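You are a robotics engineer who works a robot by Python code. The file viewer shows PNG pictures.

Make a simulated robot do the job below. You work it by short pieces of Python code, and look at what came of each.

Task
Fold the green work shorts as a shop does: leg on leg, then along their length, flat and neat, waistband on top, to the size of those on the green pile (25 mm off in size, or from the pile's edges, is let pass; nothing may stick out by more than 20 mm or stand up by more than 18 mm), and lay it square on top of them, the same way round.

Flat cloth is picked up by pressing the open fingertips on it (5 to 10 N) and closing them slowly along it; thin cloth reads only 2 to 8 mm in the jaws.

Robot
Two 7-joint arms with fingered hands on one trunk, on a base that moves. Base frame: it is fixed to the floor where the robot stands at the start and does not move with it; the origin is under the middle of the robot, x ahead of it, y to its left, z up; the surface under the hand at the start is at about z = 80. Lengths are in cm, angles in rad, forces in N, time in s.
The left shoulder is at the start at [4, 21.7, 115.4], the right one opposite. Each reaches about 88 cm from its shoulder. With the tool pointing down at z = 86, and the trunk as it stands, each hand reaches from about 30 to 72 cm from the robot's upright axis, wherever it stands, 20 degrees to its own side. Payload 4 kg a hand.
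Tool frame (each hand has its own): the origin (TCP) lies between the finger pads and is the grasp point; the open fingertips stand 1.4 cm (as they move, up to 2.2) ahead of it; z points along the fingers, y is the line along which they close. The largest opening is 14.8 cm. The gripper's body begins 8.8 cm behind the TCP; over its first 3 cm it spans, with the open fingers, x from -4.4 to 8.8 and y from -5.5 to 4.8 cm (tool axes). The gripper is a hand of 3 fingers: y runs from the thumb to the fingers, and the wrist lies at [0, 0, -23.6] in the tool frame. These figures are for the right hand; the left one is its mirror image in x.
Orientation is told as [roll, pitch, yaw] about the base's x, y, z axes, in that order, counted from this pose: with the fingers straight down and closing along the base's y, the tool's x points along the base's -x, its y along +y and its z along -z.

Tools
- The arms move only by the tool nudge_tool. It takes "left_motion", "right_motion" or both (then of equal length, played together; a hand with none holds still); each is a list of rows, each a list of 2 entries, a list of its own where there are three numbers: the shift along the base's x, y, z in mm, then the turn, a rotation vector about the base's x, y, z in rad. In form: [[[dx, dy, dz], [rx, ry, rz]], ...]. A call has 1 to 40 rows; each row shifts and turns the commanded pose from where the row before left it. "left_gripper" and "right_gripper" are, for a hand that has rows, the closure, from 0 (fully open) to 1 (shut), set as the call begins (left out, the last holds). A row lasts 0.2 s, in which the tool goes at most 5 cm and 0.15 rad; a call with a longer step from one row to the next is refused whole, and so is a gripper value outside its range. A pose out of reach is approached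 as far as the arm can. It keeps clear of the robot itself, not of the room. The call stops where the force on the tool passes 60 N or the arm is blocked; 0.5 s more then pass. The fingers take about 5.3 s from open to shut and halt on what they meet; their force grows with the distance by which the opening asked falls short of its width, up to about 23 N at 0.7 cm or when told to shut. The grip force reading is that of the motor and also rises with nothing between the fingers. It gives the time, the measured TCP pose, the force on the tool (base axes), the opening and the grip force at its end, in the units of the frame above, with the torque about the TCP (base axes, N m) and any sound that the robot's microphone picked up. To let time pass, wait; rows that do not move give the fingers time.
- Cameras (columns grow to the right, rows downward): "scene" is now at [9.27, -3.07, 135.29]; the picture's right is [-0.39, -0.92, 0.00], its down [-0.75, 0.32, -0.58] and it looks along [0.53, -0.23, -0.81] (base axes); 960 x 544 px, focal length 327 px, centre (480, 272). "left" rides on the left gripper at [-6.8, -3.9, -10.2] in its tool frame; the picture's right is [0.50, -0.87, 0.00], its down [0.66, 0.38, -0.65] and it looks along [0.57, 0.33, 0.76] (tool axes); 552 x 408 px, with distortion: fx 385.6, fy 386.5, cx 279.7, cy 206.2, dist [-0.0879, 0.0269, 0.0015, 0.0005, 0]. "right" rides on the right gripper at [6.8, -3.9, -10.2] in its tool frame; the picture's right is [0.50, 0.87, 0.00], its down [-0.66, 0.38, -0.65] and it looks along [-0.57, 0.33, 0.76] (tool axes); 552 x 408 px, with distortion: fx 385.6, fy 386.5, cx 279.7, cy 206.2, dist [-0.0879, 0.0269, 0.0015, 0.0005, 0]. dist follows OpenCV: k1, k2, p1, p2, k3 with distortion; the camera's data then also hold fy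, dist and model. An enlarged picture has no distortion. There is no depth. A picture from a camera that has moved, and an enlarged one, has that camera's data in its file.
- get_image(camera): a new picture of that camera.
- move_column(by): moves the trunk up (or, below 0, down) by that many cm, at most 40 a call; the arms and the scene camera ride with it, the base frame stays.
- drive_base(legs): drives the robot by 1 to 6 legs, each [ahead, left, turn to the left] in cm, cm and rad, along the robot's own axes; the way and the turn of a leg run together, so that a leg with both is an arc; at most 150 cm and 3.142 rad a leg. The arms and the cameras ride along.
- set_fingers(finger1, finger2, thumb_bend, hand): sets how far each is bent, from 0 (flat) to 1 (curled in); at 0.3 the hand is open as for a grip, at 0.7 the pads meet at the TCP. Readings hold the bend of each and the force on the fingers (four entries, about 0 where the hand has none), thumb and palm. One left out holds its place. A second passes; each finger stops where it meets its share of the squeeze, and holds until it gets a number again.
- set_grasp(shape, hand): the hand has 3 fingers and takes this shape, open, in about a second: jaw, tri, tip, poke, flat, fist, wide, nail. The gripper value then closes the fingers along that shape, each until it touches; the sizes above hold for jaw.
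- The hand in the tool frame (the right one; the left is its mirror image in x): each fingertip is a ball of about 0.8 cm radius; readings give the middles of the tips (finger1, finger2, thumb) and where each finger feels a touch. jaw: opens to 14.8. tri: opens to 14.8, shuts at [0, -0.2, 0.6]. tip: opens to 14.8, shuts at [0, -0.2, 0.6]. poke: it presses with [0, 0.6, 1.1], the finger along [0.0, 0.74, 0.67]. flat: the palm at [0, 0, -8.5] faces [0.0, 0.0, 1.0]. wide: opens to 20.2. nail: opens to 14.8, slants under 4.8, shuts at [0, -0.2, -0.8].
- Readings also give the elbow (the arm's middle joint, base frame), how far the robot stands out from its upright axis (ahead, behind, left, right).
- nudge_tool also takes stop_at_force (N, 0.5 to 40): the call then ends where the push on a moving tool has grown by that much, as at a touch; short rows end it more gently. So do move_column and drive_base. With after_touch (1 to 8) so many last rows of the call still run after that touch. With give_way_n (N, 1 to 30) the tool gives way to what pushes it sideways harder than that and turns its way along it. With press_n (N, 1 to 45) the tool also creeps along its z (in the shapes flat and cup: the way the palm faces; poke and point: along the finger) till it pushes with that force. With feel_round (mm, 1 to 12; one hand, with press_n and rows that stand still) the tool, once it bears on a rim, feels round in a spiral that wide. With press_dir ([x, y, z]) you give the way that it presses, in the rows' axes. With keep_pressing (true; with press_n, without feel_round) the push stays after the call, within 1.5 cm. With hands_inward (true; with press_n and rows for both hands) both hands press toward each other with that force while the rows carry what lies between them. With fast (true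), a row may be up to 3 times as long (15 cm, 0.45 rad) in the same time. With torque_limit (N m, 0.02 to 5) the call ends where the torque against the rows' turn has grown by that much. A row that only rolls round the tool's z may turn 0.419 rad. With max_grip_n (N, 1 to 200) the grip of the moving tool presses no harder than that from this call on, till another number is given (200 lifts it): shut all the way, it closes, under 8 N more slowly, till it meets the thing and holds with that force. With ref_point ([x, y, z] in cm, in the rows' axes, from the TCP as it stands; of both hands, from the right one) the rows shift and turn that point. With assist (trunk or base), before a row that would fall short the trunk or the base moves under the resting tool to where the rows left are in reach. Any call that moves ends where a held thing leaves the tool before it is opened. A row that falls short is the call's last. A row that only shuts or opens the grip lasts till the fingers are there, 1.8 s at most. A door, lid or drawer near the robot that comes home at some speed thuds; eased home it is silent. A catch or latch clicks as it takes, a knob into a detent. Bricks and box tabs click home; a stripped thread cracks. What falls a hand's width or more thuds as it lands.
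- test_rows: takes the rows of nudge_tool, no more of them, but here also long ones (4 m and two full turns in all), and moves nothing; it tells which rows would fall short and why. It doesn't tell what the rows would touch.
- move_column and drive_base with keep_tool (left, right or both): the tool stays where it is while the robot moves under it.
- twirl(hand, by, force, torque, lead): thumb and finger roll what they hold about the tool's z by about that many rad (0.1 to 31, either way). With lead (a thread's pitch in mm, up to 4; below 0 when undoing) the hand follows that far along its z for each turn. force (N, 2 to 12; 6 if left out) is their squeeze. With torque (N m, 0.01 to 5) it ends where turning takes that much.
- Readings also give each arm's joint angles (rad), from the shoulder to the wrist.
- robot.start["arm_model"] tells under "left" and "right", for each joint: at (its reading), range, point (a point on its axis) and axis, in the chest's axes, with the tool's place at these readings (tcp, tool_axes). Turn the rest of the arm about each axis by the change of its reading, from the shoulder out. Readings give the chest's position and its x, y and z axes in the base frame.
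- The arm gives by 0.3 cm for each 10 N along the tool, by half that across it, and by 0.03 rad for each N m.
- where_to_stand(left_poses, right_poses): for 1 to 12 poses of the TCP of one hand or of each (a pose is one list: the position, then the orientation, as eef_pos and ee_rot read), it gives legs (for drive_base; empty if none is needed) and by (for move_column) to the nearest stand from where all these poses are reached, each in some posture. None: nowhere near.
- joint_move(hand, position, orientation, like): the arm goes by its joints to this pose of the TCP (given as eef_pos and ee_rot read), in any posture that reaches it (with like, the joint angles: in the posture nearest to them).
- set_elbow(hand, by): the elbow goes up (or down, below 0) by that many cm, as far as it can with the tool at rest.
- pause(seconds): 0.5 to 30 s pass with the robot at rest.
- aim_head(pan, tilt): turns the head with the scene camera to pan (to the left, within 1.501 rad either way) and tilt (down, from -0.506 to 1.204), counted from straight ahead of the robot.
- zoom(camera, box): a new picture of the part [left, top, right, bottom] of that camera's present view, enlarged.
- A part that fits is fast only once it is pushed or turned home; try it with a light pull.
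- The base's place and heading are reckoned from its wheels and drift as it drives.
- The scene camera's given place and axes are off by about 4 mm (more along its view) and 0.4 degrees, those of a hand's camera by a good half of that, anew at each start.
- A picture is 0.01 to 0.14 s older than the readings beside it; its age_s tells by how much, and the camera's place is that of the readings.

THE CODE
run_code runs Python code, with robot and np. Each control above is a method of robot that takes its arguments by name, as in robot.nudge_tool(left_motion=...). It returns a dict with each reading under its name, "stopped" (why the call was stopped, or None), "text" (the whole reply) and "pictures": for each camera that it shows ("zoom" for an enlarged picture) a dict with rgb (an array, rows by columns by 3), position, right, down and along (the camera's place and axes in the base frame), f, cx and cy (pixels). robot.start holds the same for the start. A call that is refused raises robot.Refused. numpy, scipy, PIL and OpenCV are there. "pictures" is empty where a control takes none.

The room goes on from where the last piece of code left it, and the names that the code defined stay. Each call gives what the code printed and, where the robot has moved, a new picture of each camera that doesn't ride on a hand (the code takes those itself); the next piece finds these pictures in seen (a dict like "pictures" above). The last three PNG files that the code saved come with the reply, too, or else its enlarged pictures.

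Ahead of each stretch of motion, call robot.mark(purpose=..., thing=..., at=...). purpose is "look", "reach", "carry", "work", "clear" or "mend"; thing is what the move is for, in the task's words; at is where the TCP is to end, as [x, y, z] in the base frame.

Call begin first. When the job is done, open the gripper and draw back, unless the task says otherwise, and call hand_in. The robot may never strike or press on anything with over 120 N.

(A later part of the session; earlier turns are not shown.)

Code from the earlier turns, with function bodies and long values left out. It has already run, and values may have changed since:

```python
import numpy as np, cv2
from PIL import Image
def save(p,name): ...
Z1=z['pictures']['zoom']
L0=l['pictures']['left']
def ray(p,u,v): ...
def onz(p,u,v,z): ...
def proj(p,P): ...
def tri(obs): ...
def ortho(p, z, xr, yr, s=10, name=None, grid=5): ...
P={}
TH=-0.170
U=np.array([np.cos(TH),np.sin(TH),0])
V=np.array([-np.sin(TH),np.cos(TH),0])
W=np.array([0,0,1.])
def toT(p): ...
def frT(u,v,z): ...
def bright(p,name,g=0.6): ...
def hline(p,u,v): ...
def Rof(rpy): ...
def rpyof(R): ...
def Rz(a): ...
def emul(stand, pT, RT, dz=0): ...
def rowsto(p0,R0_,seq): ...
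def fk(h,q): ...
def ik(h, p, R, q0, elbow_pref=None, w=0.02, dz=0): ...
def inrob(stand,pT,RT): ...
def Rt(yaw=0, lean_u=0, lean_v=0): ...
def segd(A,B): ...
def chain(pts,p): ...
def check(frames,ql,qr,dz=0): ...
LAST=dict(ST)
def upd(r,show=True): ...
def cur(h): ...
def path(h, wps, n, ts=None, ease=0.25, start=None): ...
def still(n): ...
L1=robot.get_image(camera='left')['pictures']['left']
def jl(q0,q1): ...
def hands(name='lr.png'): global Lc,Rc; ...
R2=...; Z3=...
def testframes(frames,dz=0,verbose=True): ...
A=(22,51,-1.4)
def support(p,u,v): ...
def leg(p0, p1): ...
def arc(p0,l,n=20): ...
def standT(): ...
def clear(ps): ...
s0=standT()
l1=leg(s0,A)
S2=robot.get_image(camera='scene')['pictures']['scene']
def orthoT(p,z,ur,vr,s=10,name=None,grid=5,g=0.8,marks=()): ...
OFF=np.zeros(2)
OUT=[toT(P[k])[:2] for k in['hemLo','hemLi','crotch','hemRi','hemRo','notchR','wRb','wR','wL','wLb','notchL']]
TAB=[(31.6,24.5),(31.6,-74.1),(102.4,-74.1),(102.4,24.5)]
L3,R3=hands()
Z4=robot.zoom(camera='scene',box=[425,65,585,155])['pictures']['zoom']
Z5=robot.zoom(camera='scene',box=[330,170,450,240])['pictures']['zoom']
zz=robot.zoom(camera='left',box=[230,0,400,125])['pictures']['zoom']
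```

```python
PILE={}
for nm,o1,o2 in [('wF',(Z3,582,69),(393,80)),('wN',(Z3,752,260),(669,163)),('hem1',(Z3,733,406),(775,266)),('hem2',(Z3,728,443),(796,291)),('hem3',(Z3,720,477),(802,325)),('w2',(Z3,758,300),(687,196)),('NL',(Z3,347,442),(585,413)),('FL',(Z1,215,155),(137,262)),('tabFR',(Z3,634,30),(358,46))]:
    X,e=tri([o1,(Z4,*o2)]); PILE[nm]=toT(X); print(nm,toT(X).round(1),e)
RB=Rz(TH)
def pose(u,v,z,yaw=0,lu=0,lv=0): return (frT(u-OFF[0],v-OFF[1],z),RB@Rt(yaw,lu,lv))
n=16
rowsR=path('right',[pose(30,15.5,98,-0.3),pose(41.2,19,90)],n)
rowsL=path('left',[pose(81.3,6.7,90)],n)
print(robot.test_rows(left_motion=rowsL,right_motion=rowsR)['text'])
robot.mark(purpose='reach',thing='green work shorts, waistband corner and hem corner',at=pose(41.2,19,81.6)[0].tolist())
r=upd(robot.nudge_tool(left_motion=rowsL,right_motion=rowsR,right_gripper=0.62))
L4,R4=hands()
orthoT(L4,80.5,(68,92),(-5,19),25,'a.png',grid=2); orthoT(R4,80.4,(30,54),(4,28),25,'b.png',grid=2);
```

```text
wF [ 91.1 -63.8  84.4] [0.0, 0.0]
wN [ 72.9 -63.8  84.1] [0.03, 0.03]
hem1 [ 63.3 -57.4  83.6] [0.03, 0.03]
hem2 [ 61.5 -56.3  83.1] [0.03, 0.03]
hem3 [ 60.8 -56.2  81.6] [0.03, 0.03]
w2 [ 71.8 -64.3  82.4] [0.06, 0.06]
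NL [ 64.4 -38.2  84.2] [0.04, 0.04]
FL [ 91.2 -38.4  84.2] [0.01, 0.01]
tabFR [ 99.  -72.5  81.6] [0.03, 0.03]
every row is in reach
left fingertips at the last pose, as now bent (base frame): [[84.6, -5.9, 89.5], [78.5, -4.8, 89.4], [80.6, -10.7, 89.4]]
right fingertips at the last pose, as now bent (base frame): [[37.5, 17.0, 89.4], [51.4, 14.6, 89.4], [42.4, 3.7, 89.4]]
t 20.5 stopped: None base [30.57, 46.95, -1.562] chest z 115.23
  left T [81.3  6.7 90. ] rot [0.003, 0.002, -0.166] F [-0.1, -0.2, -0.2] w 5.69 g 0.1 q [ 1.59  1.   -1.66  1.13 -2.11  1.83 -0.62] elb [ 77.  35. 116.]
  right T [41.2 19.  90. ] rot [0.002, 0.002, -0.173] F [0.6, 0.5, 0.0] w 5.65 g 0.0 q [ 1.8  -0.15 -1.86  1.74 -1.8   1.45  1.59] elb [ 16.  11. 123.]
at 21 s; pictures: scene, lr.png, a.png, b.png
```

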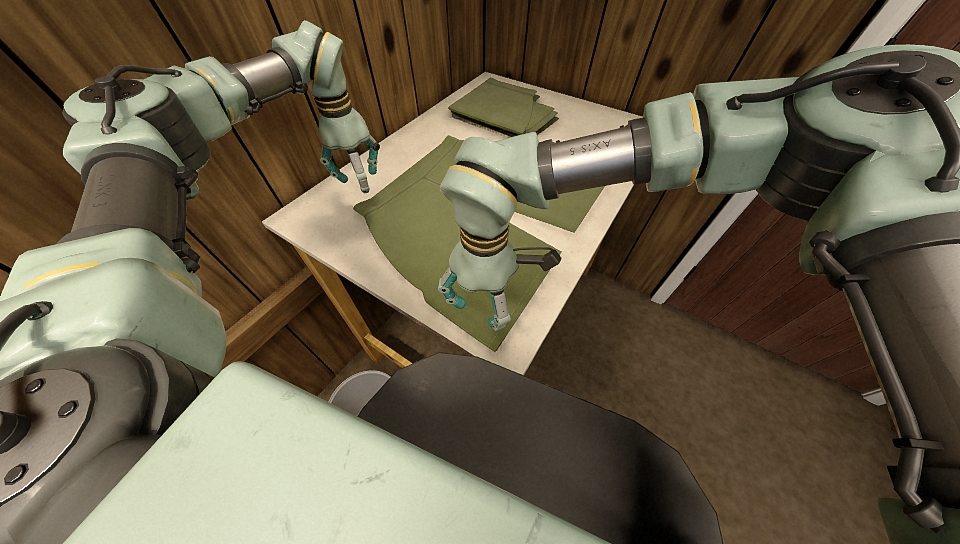

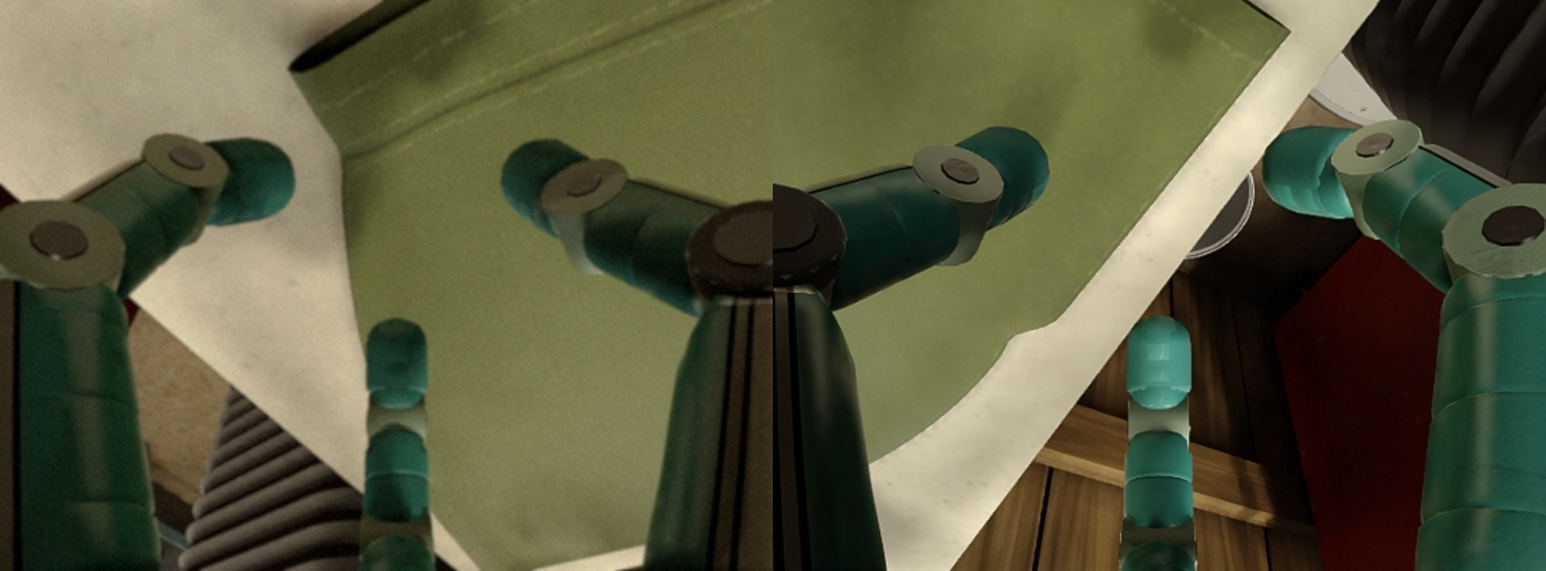

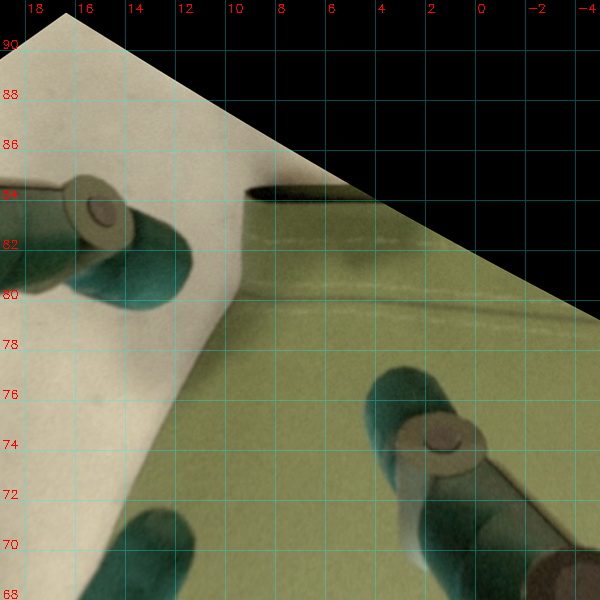

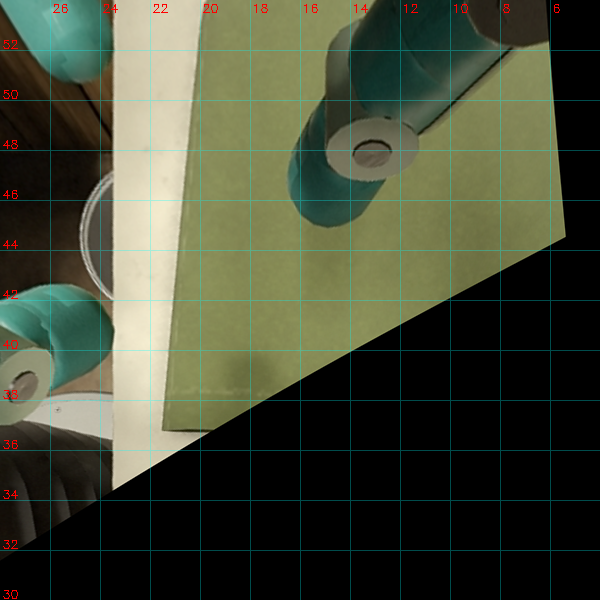

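```python
robot.mark(purpose='reach',thing='green work shorts, waistband corner and hem corner',at=pose(40.8,18.8,81.6)[0].tolist())
n=6
r=upd(robot.nudge_tool(left_motion=path('left',[pose(80.8,6.9,82.6)],n),right_motion=path('right',[pose(40.8,18.8,82.6)],n)))
r=upd(robot.nudge_tool(left_motion=still(7),right_motion=still(7),press_n=7))
print(r['text'])
hands();
```

```text
t 22.2 stopped: None base [30.57, 46.95, -1.562] chest z 115.23
  left T [80.8  6.9 82.6] rot [-0.003, -0.002, -0.175] F [-0.1, -0.6, -0.3] w 5.69 g 0.1 q [ 1.42  0.99 -1.61  1.12 -2.08  1.65 -0.54] elb [ 76.  35. 112.]
  right T [40.7 18.7 82.7] rot [-0.004, -0.002, -0.164] F [0.6, 0.4, -0.1] w 5.65 g 0.1 q [ 1.67 -0.17 -1.97  1.72 -1.92  1.36  1.65] elb [ 16.  11. 118.]
t 24.2 stopped: None base [30.57, 46.95, -1.562] chest z 115.24
  left T [80.8  6.9 81.7] rot [-0.005, -0.005, -0.173] F [0.2, -0.3, 7.6] w 5.65 g 0.0 q [ 1.4   0.98 -1.6   1.1  -2.07  1.62 -0.53] elb [ 76.  34. 111.]
  right T [40.7 18.8 81.6] rot [-0.004, -0.002, -0.166] F [0.1, 0.6, 8.4] w 5.62 g 0.0 q [ 1.65 -0.17 -1.98  1.7  -1.93  1.35  1.65] elb [ 16.  11. 117.]
clock: 24.2
left_eef_pos: [80.81, -6.89, 81.68]
left_ee_rot: [-0.005, -0.005, -0.173]
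left_ft_force: [0.2, -0.3, 7.6]
left_mean force: [0.3, -0.42, 4.26]
left_moment: [0.09, -0.18, 0.03]
left_width: 5.65
left_grip_force: 0.0
left_shape: jaw
left_bend: [0.55, 0.55, 0.55]
left_finger forces: [0.0, 0.0, 0.1, 0.1, 0.1, 0.0]
left_fingertips: [[-3.12, 1.82, 0.56], [3.12, 1.78, 0.56], [0.06, -3.59, 0.59]]
left_joint angles: [1.396, 0.979, -1.604, 1.105, -2.07, 1.623, -0.532]
left_elbow: [80.9, 21.0, 111.2]
right_eef_pos: [43.31, 11.61, 81.62]
right_ee_rot: [-0.004, -0.002, -0.166]
right_ft_force: [0.1, 0.6, 8.4]
right_mean force: [0.22, 0.1, 3.39]
right_moment: [-0.04, 0.17, -0.02]
right_width: 5.62
right_grip_force: 0.0
right_shape: jaw
right_bend: [0.55, 0.55, 0.55]
right_finger forces: [0.0, 0.0, 0.1, 0.0, 0.0, 0.0]
right_fingertips: [[3.05, 1.8, 0.59], [-3.12, 1.86, 0.61], [-0.04, -3.66, 0.54]]
right_joint angles: [1.649, -0.173, -1.983, 1.703, -1.932, 1.346, 1.649]
right_elbow: [18.0, 7.7, 116.89]
left joints allow a turn about the tool's z of: [2.443, -3.665]
right joints allow a turn about the tool's z of: [1.92, -4.712]
trunk travel left (down, up): [-32.4, 18.2]
robot x, y, heading: [30.57, 46.95, -1.562]
stands out: [62.0, 28.0, 59.0, 28.0]
chest position: [30.72, 46.88, 115.24]
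chest axes: [[0.0044, -1.0, -0.0031], [1.0, 0.0044, -0.0016], [0.0017, -0.0031, 1.0]]
head pan, tilt: [0.398, 0.92]
at 24 s; pictures: scene, lr.png
```

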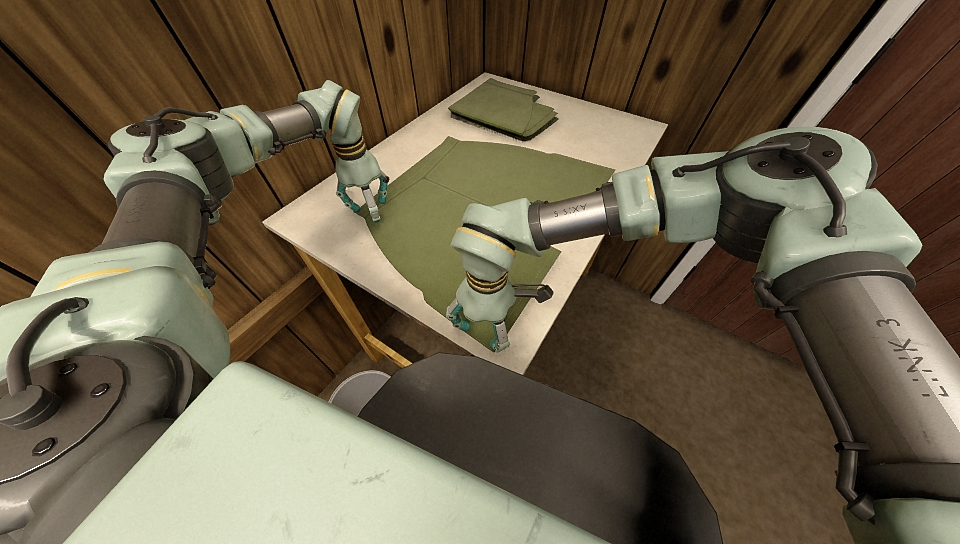

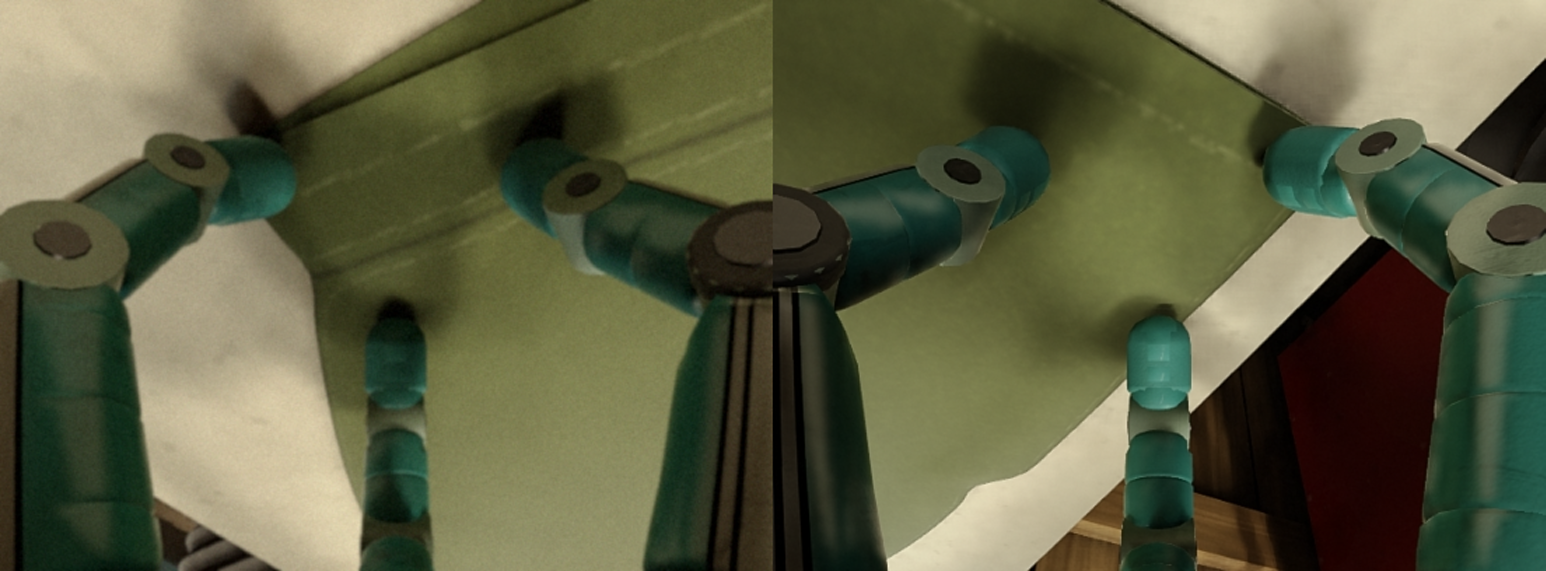

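```python
robot.mark(purpose='work',thing='green work shorts, pinch the corners',at=LAST['right_eef_pos'])
r=upd(robot.nudge_tool(left_motion=still(13),right_motion=still(13),press_n=7,left_gripper=1,right_gripper=1))
for h in('left','right'): print(r[h+'_fingertips'],r[h+'_finger forces'])
hands();
bright(robot.zoom(camera='scene',box=[300,150,580,380])['pictures']['zoom'],'a.png',0.8)
```

```text
t 29.4 stopped: None base [30.57, 46.95, -1.562] chest z 115.23
  left T [80.6  6.8 81.6] rot [-0.007, 0.003, -0.175] F [-3.7, 0.5, 7.2] w 1.03 g 23.0 q [ 1.39  0.98 -1.6   1.1  -2.06  1.62 -0.54] elb [ 76.  34. 111.]
  right T [40.9 18.7 81.6] rot [-0.009, -0.007, -0.164] F [2.6, -1.4, 6.9] w 1.03 g 23.3 q [ 1.65 -0.18 -1.98  1.7  -1.94  1.34  1.66] elb [ 17.  11. 117.]
[[-0.78, 0.58, 0.36], [1.11, 0.71, 0.39], [-0.02, -0.98, 0.47]] [0.0, 0.0, 0.0, 0.0, 0.0, 0.1]
[[0.55, 0.44, 0.48], [-1.21, 0.25, 0.58], [-0.03, -1.19, 0.36]] [0.0, 0.0, 0.0, 0.0, 0.0, 0.0]
at 29 s; pictures: scene, lr.png, a.png
```

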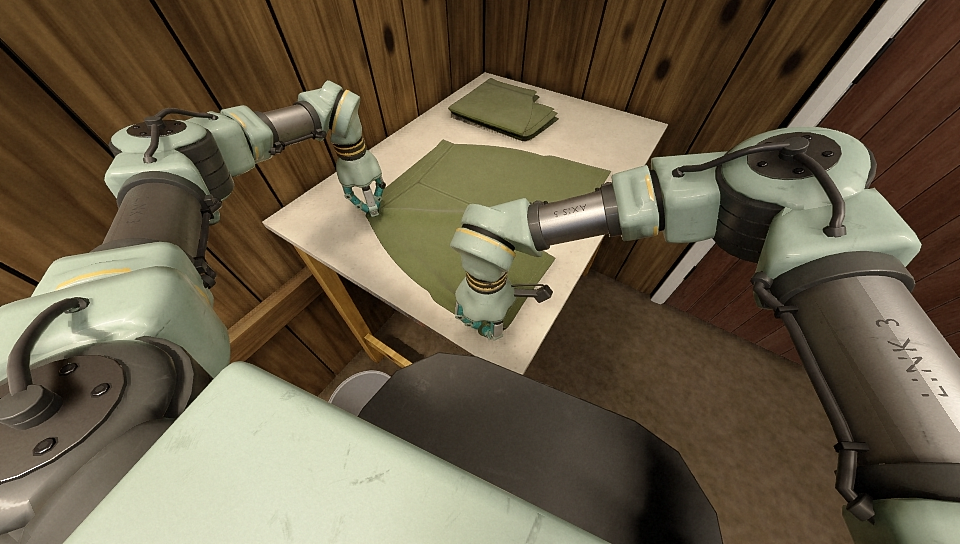

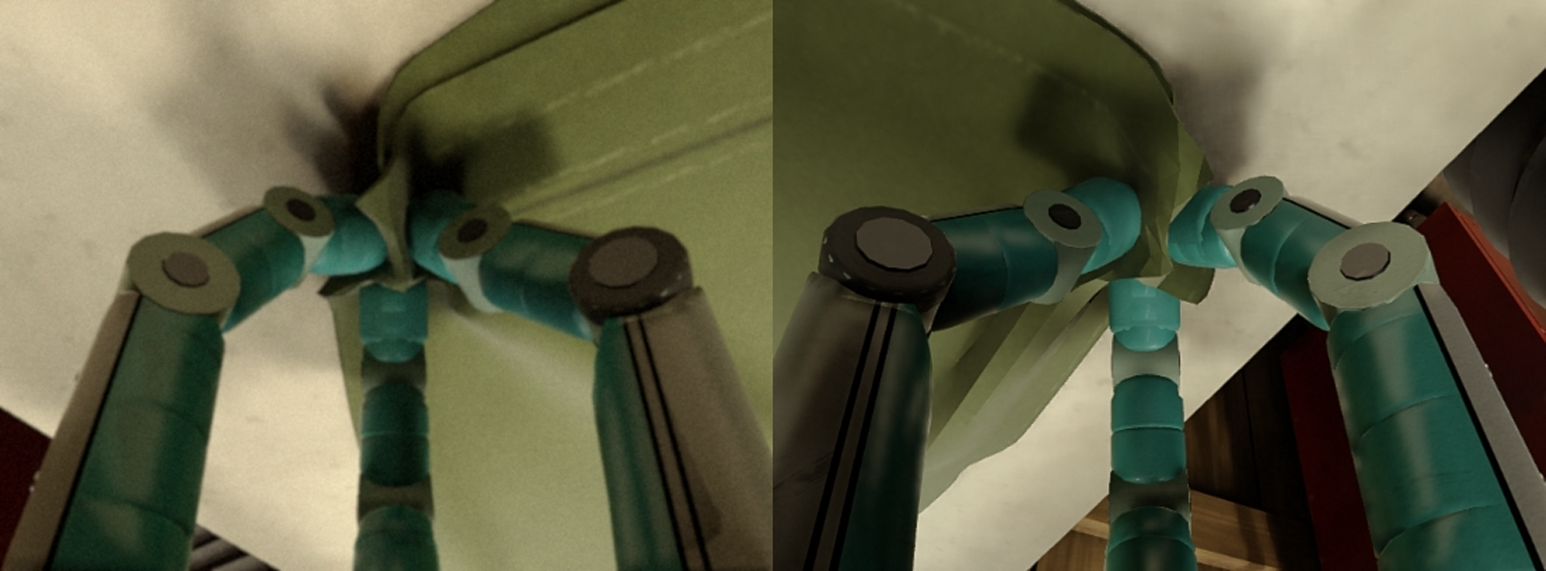

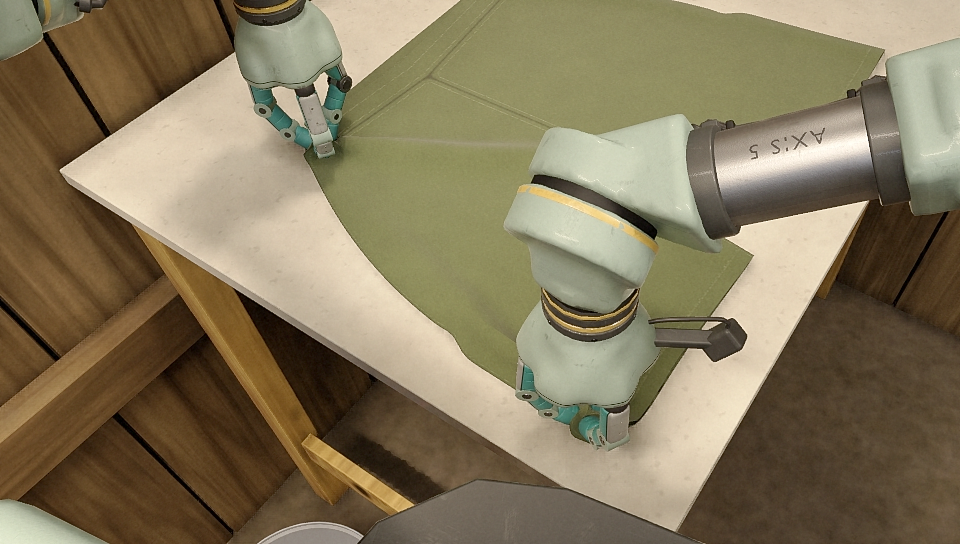

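```python
S3=robot.get_image(camera='scene')['pictures']['scene']
orthoT(S3,80.3,(25,108),(-80,30),9,'o.png',marks=[OUT,TAB]);
Z=robot.zoom(camera='scene',box=[420,110,640,234])['pictures']['zoom']
orthoT(Z,80.3,(30,95),(-48,-5),14,'a.png',marks=[OUT,TAB]);
```

```text
at 29 s; pictures: o.png, a.png
```

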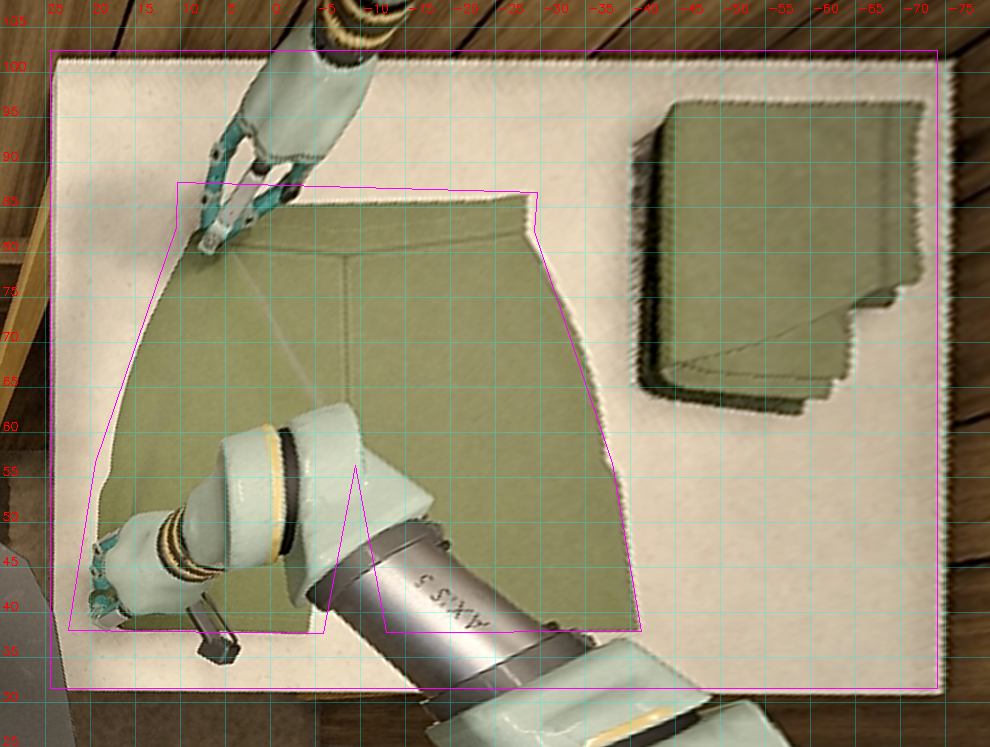

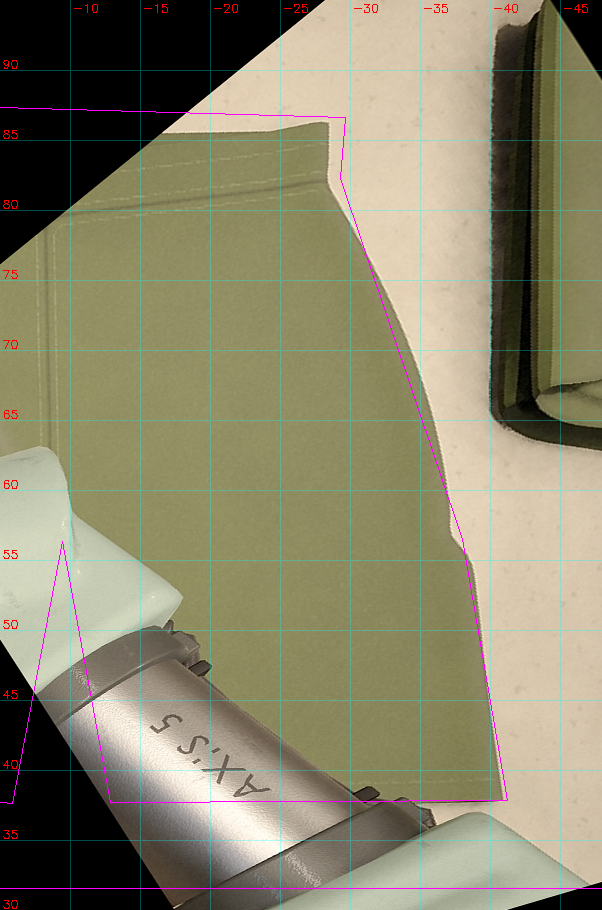

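```python
A=standT(); B=(6,-12,-0.55)
way=[A,(3.5,27,-1.0),B]
legs=[leg(way[i],way[i+1]) for i in range(len(way)-1)]
ps=np.concatenate([arc(way[i],legs[i],6)[1:] for i in range(len(legs))]); print(legs,clear(np.concatenate([arc(way[i],legs[i]) for i in range(len(legs))]))); print(ps.round(2))
aL=([80,-8.5,93],Rt(0,-.42,.42)); aR=([42,-14,103.5],Rt(0,-.15,.35))
fr=[('up0',A,[80.2,3,88],Rt(0,-.1,.1),[41.8,12,93],Rt(0,0,0)),('apex',A,*aL,*aR)]+[('d',tuple(p_),*aL,*aR) for p_ in ps]+[('down',B,[80.5,-23,82.5],Rt(0,-.15,0),[41.4,-35,82.5],Rt(0,0,-.5))]
testframes(fr)
check(fr,np.array(LAST['left_joint angles']),np.array(LAST['right_joint angles']));
```

```text
[[16.00978649355449, -26.507390400225876, 0.3920000000000001], [29.321756360134177, -26.33476797935887, 0.44999999999999996]] (np.float64(1.4), np.float64(2.9))
[[ 17.7   47.17  -1.31]
 [ 13.57  42.56  -1.24]
 [  9.81  37.64  -1.16]
 [  6.45  32.45  -1.08]
 [  3.5   27.    -1.  ]
 [  2.59  19.17  -0.91]
 [  2.38  11.3   -0.82]
 [  2.89   3.43  -0.73]
 [  4.1   -4.35  -0.64]
 [  6.   -12.    -0.55]]
every row is in reach
up0 L [58. 48. 88.] [ 1.82  0.88 -2.22  1.18 -1.71  1.33 -0.33] e0.0 | R [42. 12. 93.] [ 1.71 -0.09 -1.71  1.52 -1.95  1.72  1.24] e0.0 gap 35 elb [ 75.  32. 120.] [ 14.   9. 120.]
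apex L [69. 46. 93.] [ 1.79  0.75 -2.13  1.18 -2.14  1.14  0.11] e0.0 | R [ 68.   8. 104.] [ 1.69 -0.16 -1.39  0.7  -2.39  1.75  0.49] e0.0 gap 32 elb [ 72.  28. 120.] [ 17.  10. 120.]
d L [70. 46. 93.] [ 1.79  0.76 -2.13  1.17 -2.1   1.08  0.03] e0.0 | R [ 65.   8. 103.] [ 1.68 -0.1  -1.4   0.91 -2.45  1.83  0.68] e0.0 gap 32 elb [ 69.  28. 120.] [ 13.   5. 120.]
d L [70. 46. 93.] [ 1.79  0.77 -2.14  1.16 -2.04  1.02 -0.05] e0.0 | R [ 63.   8. 104.] [ 1.68 -0.07 -1.41  1.06 -2.5   1.92  0.83] e0.0 gap 32 elb [ 67.  27. 120.] [ 12.  -0. 120.]
d L [70. 46. 93.] [ 1.79  0.77 -2.15  1.15 -1.97  0.97 -0.15] e0.0 | R [ 60.   9. 104.] [ 1.68 -0.07 -1.4   1.17 -2.55  2.    0.95] e0.0 gap 32 elb [ 64.  27. 120.] [ 11.  -5. 120.]
d L [71. 45. 93.] [ 1.8   0.77 -2.16  1.13 -1.89  0.91 -0.25] e0.0 | R [ 58.   9. 104.] [ 1.68 -0.08 -1.4   1.25 -2.6   2.09  1.06] e0.0 gap 32 elb [ 62.  26. 120.] [ 11. -10. 120.]
d L [71. 45. 93.] [ 1.8   0.77 -2.17  1.1  -1.8   0.87 -0.37] e0.0 | R [ 55.  10. 104.] [ 1.68 -0.1  -1.39  1.31 -2.66  2.18  1.16] e0.0 gap 32 elb [ 59.  25. 120.] [ 12. -14. 120.]
d L [69. 44. 93.] [ 1.81  0.84 -2.14  1.23 -1.85  0.87 -0.4 ] e0.0 | R [ 50.  11. 103.] [ 1.68 -0.12 -1.38  1.46 -2.73  2.34  1.3 ] e0.0 gap 32 elb [ 58.  25. 120.] [ 16. -21. 120.]
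d L [67. 43. 93.] [ 1.82  0.91 -2.12  1.34 -1.87  0.86 -0.45] e0.0 | R [ 46.  12. 104.] [ 1.68 -0.16 -1.37  1.57 -2.8   2.5   1.42] e0.0 gap 31 elb [ 57.  24. 120.] [ 20. -26. 120.]
d L [65. 43. 93.] [ 1.84  0.97 -2.12  1.43 -1.86  0.85 -0.52] e0.0 | R [ 41.  13. 103.] [ 1.69 -0.24 -1.36  1.63 -2.84  2.64  1.54] e0.0 gap 27 elb [ 56.  24. 120.] [ 25. -30. 120.]
d L [63. 42. 93.] [ 1.87  1.03 -2.13  1.51 -1.83  0.83 -0.61] e0.0 | R [ 36.  15. 104.] [ 1.71 -0.33 -1.36  1.64 -2.84  2.73  1.68] e0.0 gap 23 elb [ 55.  23. 120.] [ 30. -32. 121.]
d L [61. 42. 93.] [ 1.9   1.09 -2.15  1.57 -1.79  0.82 -0.72] e0.0 | R [ 32.  17. 104.] [ 2.02 -0.38 -1.57  1.65 -2.07  2.09  2.3 ] e0.9 gap 20 elb [ 53.  21. 120.] [ 32. -34. 130.]
down L [69. 30. 82.] [ 1.63  0.24 -2.55  0.6  -1.12  1.21 -1.18] e0.0 | R [42. -1. 82.] [ 1.75  0.33 -2.27  1.72 -1.05  0.77  1.67] e0.0 gap 39 elb [ 55.  -8. 115.] [ 23. -59. 120.]
at 29 s; pictures: scene
```

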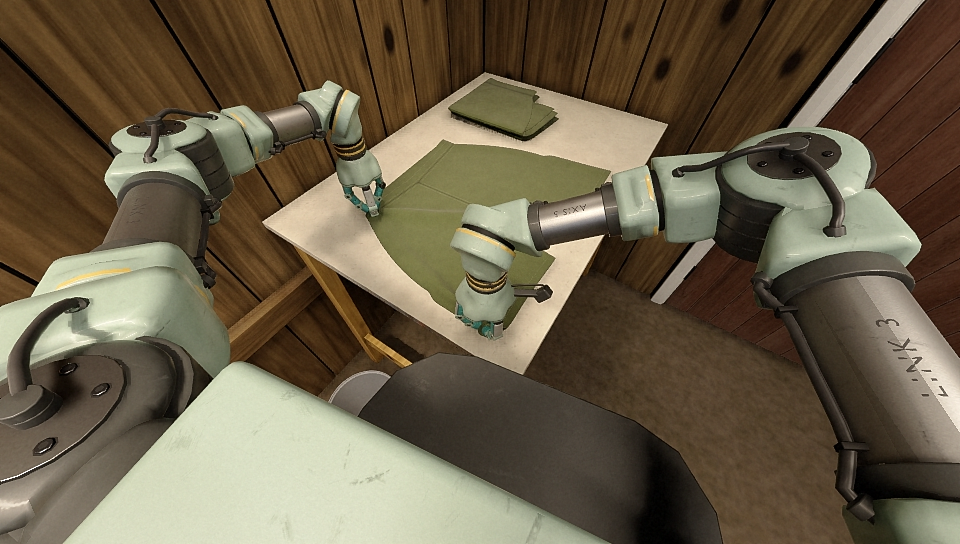

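```python
B1=(5.5,-2,-0.55); B=(5.5,-13,-0.55)
way=[A,(9.5,41.5,-1.15),(3.3,22,-0.85),B1]
legs=[leg(way[i],way[i+1]) for i in range(len(way)-1)]
ps=np.concatenate([arc(way[i],legs[i],4)[1:] for i in range(len(legs))]); print(clear(np.concatenate([arc(way[i],legs[i]) for i in range(len(legs))])))
aL=([80,-6,92],Rt(0,-.38,.32)); aR=([42,-11,102],Rt(0,-.15,.2))
fr=[('up0',A,[80.2,3,88],Rt(0,-.1,.1),[41.8,12,93],Rt(0,0,0)),('apex',A,*aL,*aR)]+[('d',tuple(p_),*aL,*aR) for p_ in ps]+[('down',B,[80.5,-23,82.5],Rt(0,-.15,0),[41.4,-35,82.5],Rt(0,0,-.5))]
tx=testframes(fr)
n=24
rowsL=path('left',[pose(80.2,5.7,84.3),pose(80,2.5,88.3,0,-.13,.1),pose(80,-2,91,0,-.27,.22),pose(80,-6,92,0,-.38,.32)],n,ts=[.15,.42,.72,1])
rowsR=path('right',[pose(41.7,17.2,85.5),pose(42,11,94),pose(42,0.5,100,0,-.08,.1),pose(42,-11,102,0,-.15,.2)],n,ts=[.15,.42,.72,1])
print(robot.test_rows(left_motion=rowsL,right_motion=rowsR)['text'])
if 'every row' in tx:
    robot.mark(purpose='work',thing='green work shorts, fold leg on leg',at=pose(41.4,-35,82.5)[0].tolist())
    r=upd(robot.nudge_tool(left_motion=rowsL,right_motion=rowsR))
    hands(); bright(robot.zoom(camera='scene',box=[330,70,690,330])['pictures']['zoom'],'a.png',0.8)
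```

```text
(np.float64(3.1), np.float64(3.6))
every row is in reach
every row is in reach
left fingertips at the last pose, as now bent (base frame): [[78.9, -19.0, 91.3], [77.3, -18.7, 90.6], [77.9, -20.4, 91.5]]
right fingertips at the last pose, as now bent (base frame): [[39.0, -17.5, 101.0], [40.7, -17.9, 101.1], [39.2, -19.1, 101.4]]
t 34.8 stopped: None base [30.57, 46.95, -1.562] chest z 115.23
  left T [80.1 -5.9 91.6] rot [-0.33, -0.374, -0.101] F [-2.6, -0.5, -0.7] w 1.04 g 23.1 q [ 1.56  0.83 -1.63  1.2  -2.45  1.52 -0.17] elb [ 73.  30. 115.]
  right T [ 42.  -11.1 101.6] rot [-0.192, -0.145, -0.157] F [2.2, 0.5, -1.5] w 0.95 g 23.4 q [ 1.84 -0.18 -1.9   0.67 -1.66  1.58  0.52] elb [ 17.  12. 124.]
at 35 s; pictures: scene, lr.png, a.png
```

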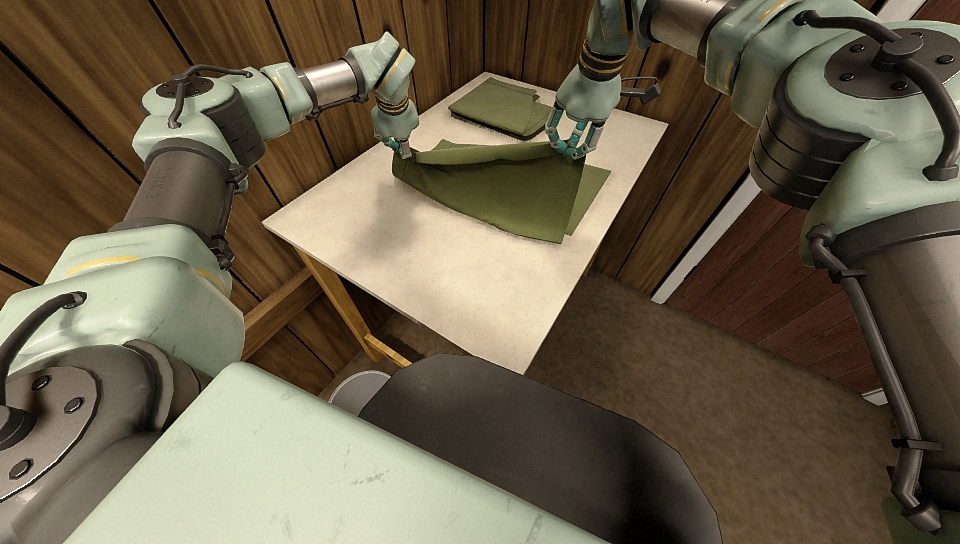

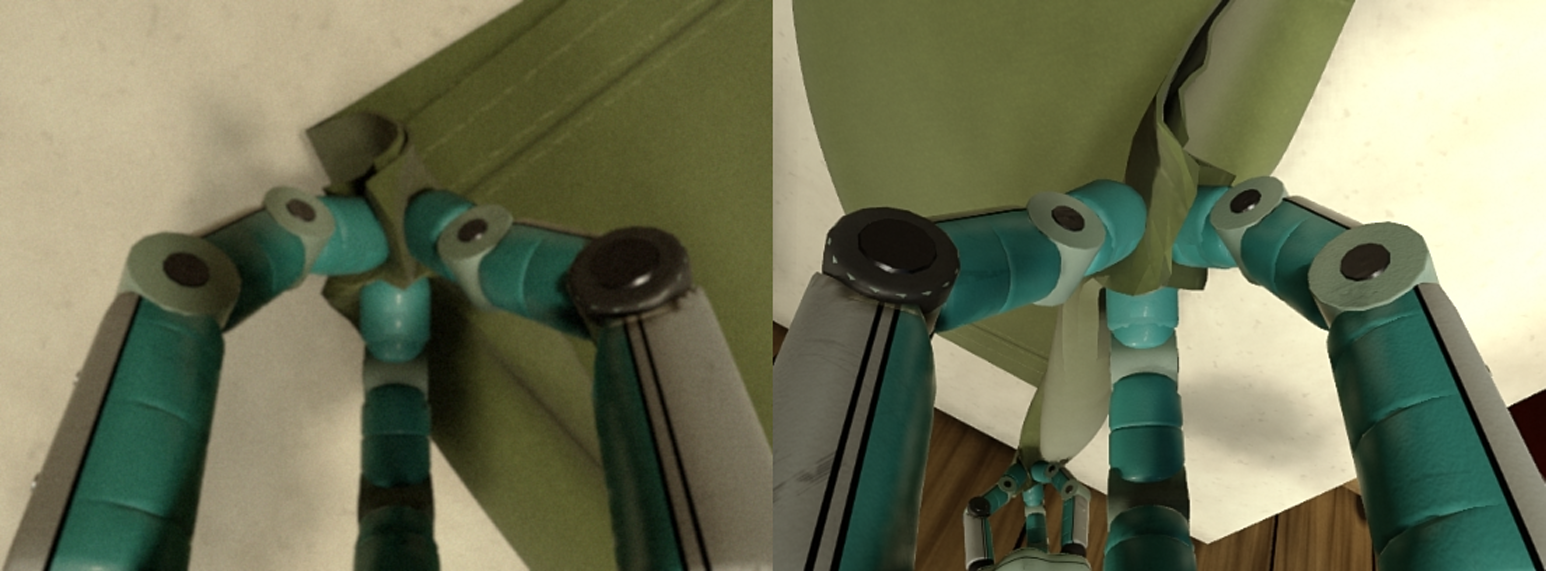

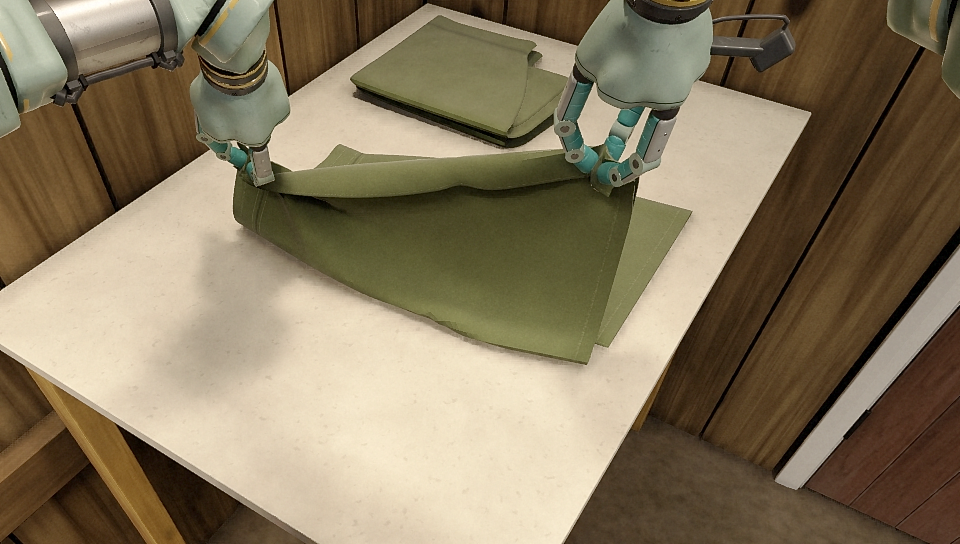

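```python
A=standT(); way=[A,(9.5,41.5,-1.15),(3.3,22,-0.85),B1]
legs=[leg(way[i],way[i+1]) for i in range(len(way)-1)]
robot.mark(purpose='work',thing='green work shorts, fold leg on leg',at=LAST['right_eef_pos'])
r=upd(robot.drive_base(legs=legs,keep_tool='both')); print(standT()); print(r['text'][:600])
hands(); S4=robot.get_image(camera='scene')['pictures']['scene']
orthoT(S4,80.2,(25,108),(-80,30),9,'o.png',marks=[OUT,TAB]);
```

```text
t 48.5 stopped: None base [5.17, -2.73, -0.713] chest z 115.23
  left T [80.4 -5.5 91.6] rot [-0.332, -0.377, -0.098] F [0.4, -0.7, -0.4] w 1.04 g 22.5 q [ 1.5   0.91 -1.54  1.44 -2.18  1.28 -0.78] elb [ 55.  25. 114.]
  right T [ 42.1 -10.8 101.6] rot [-0.197, -0.14, -0.15] F [2.9, 0.5, -1.7] w 0.95 g 22.7 q [ 2.09 -0.16 -1.73  1.82 -1.81  1.67  2.42] elb [ 29. -31. 133.]
(np.float64(5.557341057875329), np.float64(-1.8159736689867314), -0.5429999999999999)
clock: 48.5
left_eef_pos: [78.28, -19.05, 91.6]
left_ee_rot: [-0.332, -0.377, -0.098]
left_ft_force: [0.4, -0.7, -0.4]
left_moment: [0.12, 0.46, -0.12]
left_width: 1.04
left_grip_force: 22.5
left_shape: jaw
left_bend: [0.7, 0.69, 0.68]
left_finger forces: [0.1, 0.1, 0.0, 0.0, 0.1, 0.1]
left_fingertips: [[-0.78, 0.58, 0.36], [0.98, 0.7, 0.5], [-0.02, -0.98, 0.47]]
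left_joint angles: [1.501, 0.908, -1.541, 1.442, -2.18, 1.276, -0.782]
left_elbow: [58.7, 15.0, 113.7]
right_eef_pos: [39.68, -17.82, 101.6]
right_ee_rot: [-0.197, -0.14, -0.15]
right_ft_force: [2.9, 0.5, -1.7]
right_moment: [-0.05, 0
at 49 s; pictures: scene, lr.png, o.png
```

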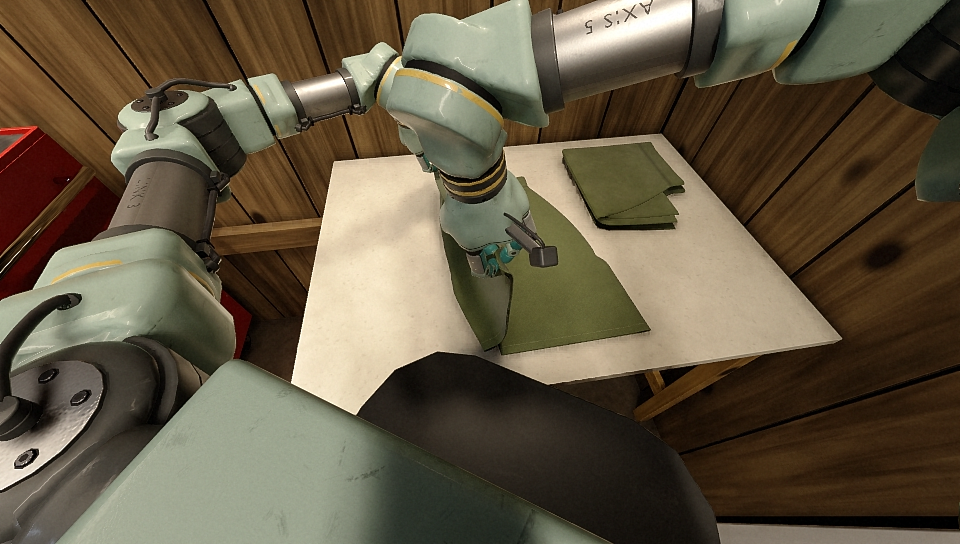

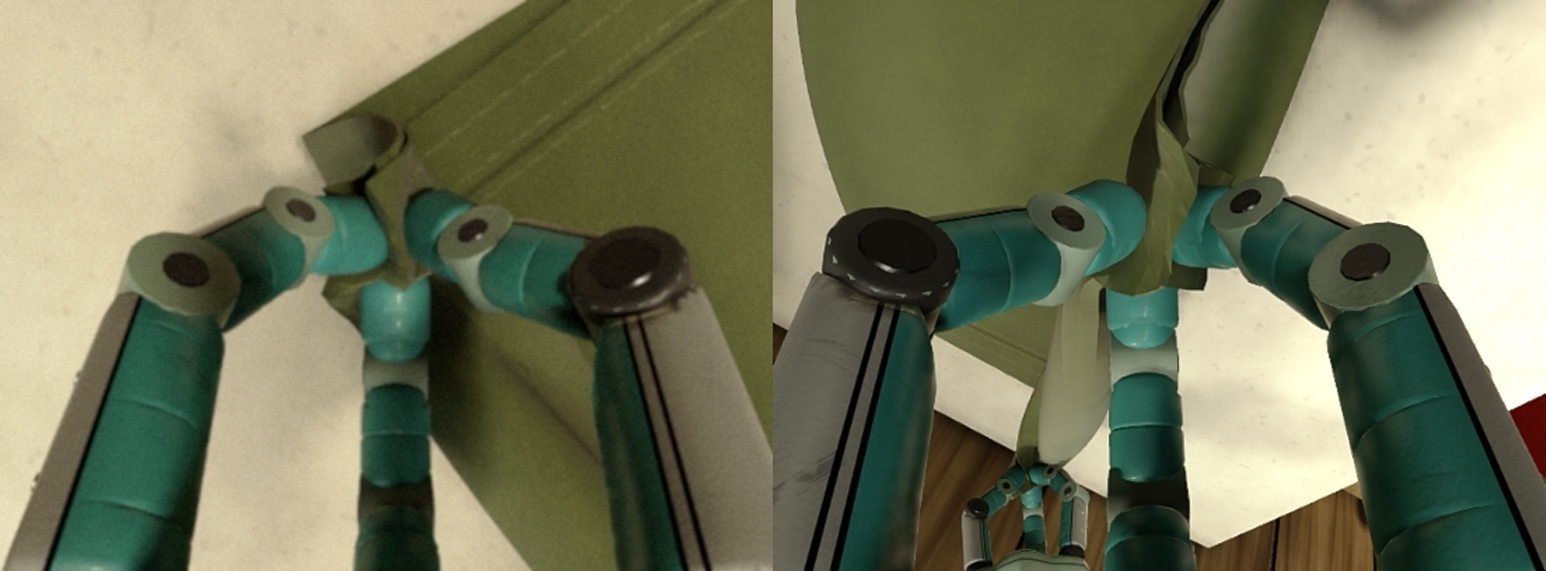

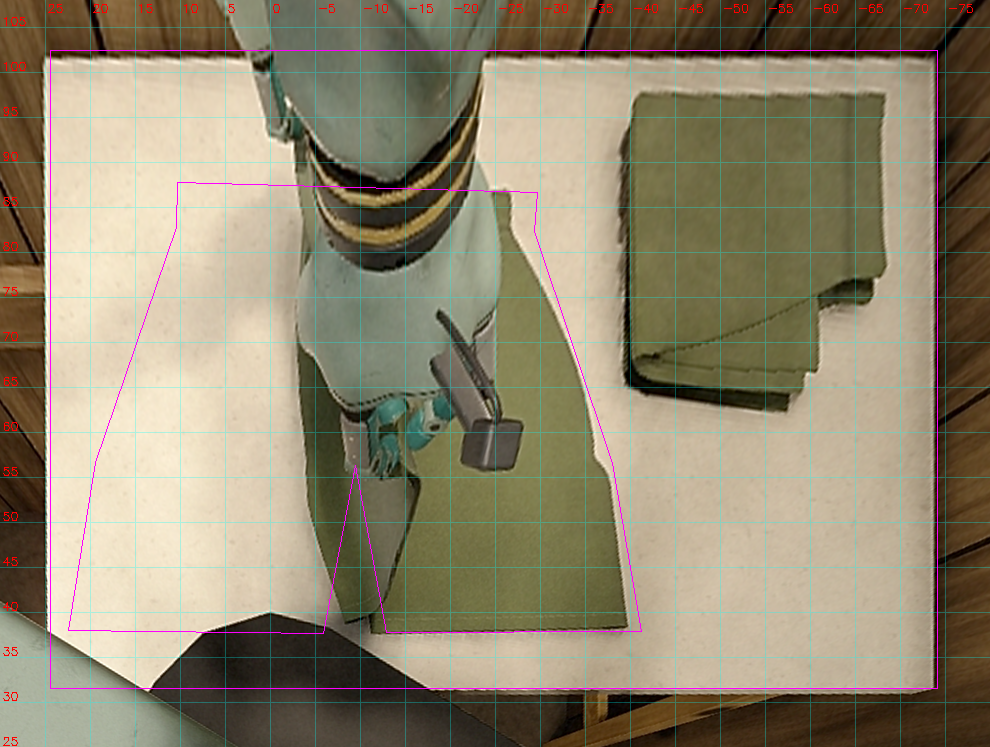

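```python
s0=standT(); B=(5.6,s0[1]-9,s0[2])
fr=[('a',B,[80.3,-14.5,91.6],Rt(0,-.38,.32),[42,-19.8,101.6],Rt(0,-.15,.2)),('b',B,[80.3,-19,87],Rt(0,-.36,-.25),[41.8,-29.5,91],Rt(0,0,-.55)),('c',B,[80.5,-21.3,82.8],Rt(0,-.36,-.4),[41.8,-34,82.8],Rt(0,0,-.8))]
tx=testframes(fr); check(fr,np.array(LAST['left_joint angles']),np.array(LAST['right_joint angles']))
if 'every row' in tx:
    robot.mark(purpose='work',thing='green work shorts, fold leg on leg',at=pose(41.8,-34,82.8)[0].tolist())
    r=upd(robot.drive_base(legs=[leg(s0,B)])); print(standT())
    n=16
    rowsL=path('left',[pose(80.3,-19,87,0,-.36,-.25)],n)
    rowsR=path('right',[pose(42,-25.5,97,0,-.08,-.15),pose(41.8,-29.5,91,0,0,-.55)],n)
    t=robot.test_rows(left_motion=rowsL,right_motion=rowsR)['text']; print(t)
    if 'every row' in t: r=upd(robot.nudge_tool(left_motion=rowsL,right_motion=rowsR))
    hands(); S4=robot.get_image(camera='scene')['pictures']['scene']
    bright(robot.zoom(camera='scene',box=[330,120,690,370])['pictures']['zoom'],'a.png',0.8)
```

```text
every row is in reach
a L [66. 35. 92.] [ 1.8   0.85 -2.07  1.41 -1.83  0.95 -0.66] e0.0 | R [ 36.  11. 102.] [ 1.69 -0.16 -1.38  1.83 -2.52  2.42  2.07] e0.0 gap 26 elb [ 56.  14. 120.] [ 33. -42. 120.]
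b L [68. 32. 87.] [ 1.76  0.26 -2.49  0.91 -1.66  1.29 -0.79] e0.0 | R [41.  3. 91.] [ 1.73  0.4  -1.94  1.8  -1.28  1.03  1.87] e0.0 gap 32 elb [ 55.  -6. 120.] [ 22. -59. 120.]
c L [70. 30. 83.] [ 1.48  0.01 -2.55  0.3  -1.64  1.52 -1.13] e0.0 | R [43. -1. 83.] [ 1.76  0.29 -2.52  1.54 -0.22  0.86  0.82] e0.0 gap 32 elb [ 51. -14. 110.] [ 24. -57. 120.]
t 51.1 stopped: None base [3.62, -11.08, -0.713] chest z 115.23
  left T [ 80.4 -14.2  91.6] rot [-0.335, -0.377, -0.098] F [0.5, -0.5, -0.9] w 1.04 g 23.2 q [ 1.5   0.91 -1.54  1.44 -2.18  1.28 -0.78] elb [ 55.  16. 114.]
  right T [ 42.2 -19.5 101.6] rot [-0.201, -0.141, -0.15] F [2.0, 0.4, -1.5] w 0.95 g 23.4 q [ 2.09 -0.16 -1.73  1.82 -1.81  1.67  2.42] elb [ 29. -40. 133.]
(np.float64(5.442357283874927), np.float64(-10.307839113735408), -0.5429999999999999)
every row is in reach
left fingertips at the last pose, as now bent (base frame): [[76.7, -31.9, 87.1], [75.1, -31.5, 86.6], [75.9, -33.3, 86.3]]
right fingertips at the last pose, as now bent (base frame): [[35.7, -35.6, 90.8], [37.3, -36.0, 90.7], [36.0, -37.0, 90.1]]
t 54.8 stopped: None base [3.62, -11.08, -0.715] chest z 115.23
  left T [ 80.3 -19.3  87.1] rot [0.258, -0.361, -0.213] F [-2.9, -0.7, -0.6] w 1.04 g 23.4 q [ 1.58  0.41 -1.88  0.96 -2.34  1.67 -0.9 ] elb [ 56.  -2. 115.]
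  right T [ 41.7 -29.7  91. ] rot [0.551, -0.002, -0.171] F [2.7, 0.2, -0.2] w 0.97 g 22.8 q [ 1.52  0.44 -1.64  1.82 -1.59  1.3   1.93] elb [ 20. -60. 114.]
at 55 s; pictures: scene, lr.png, a.png
```

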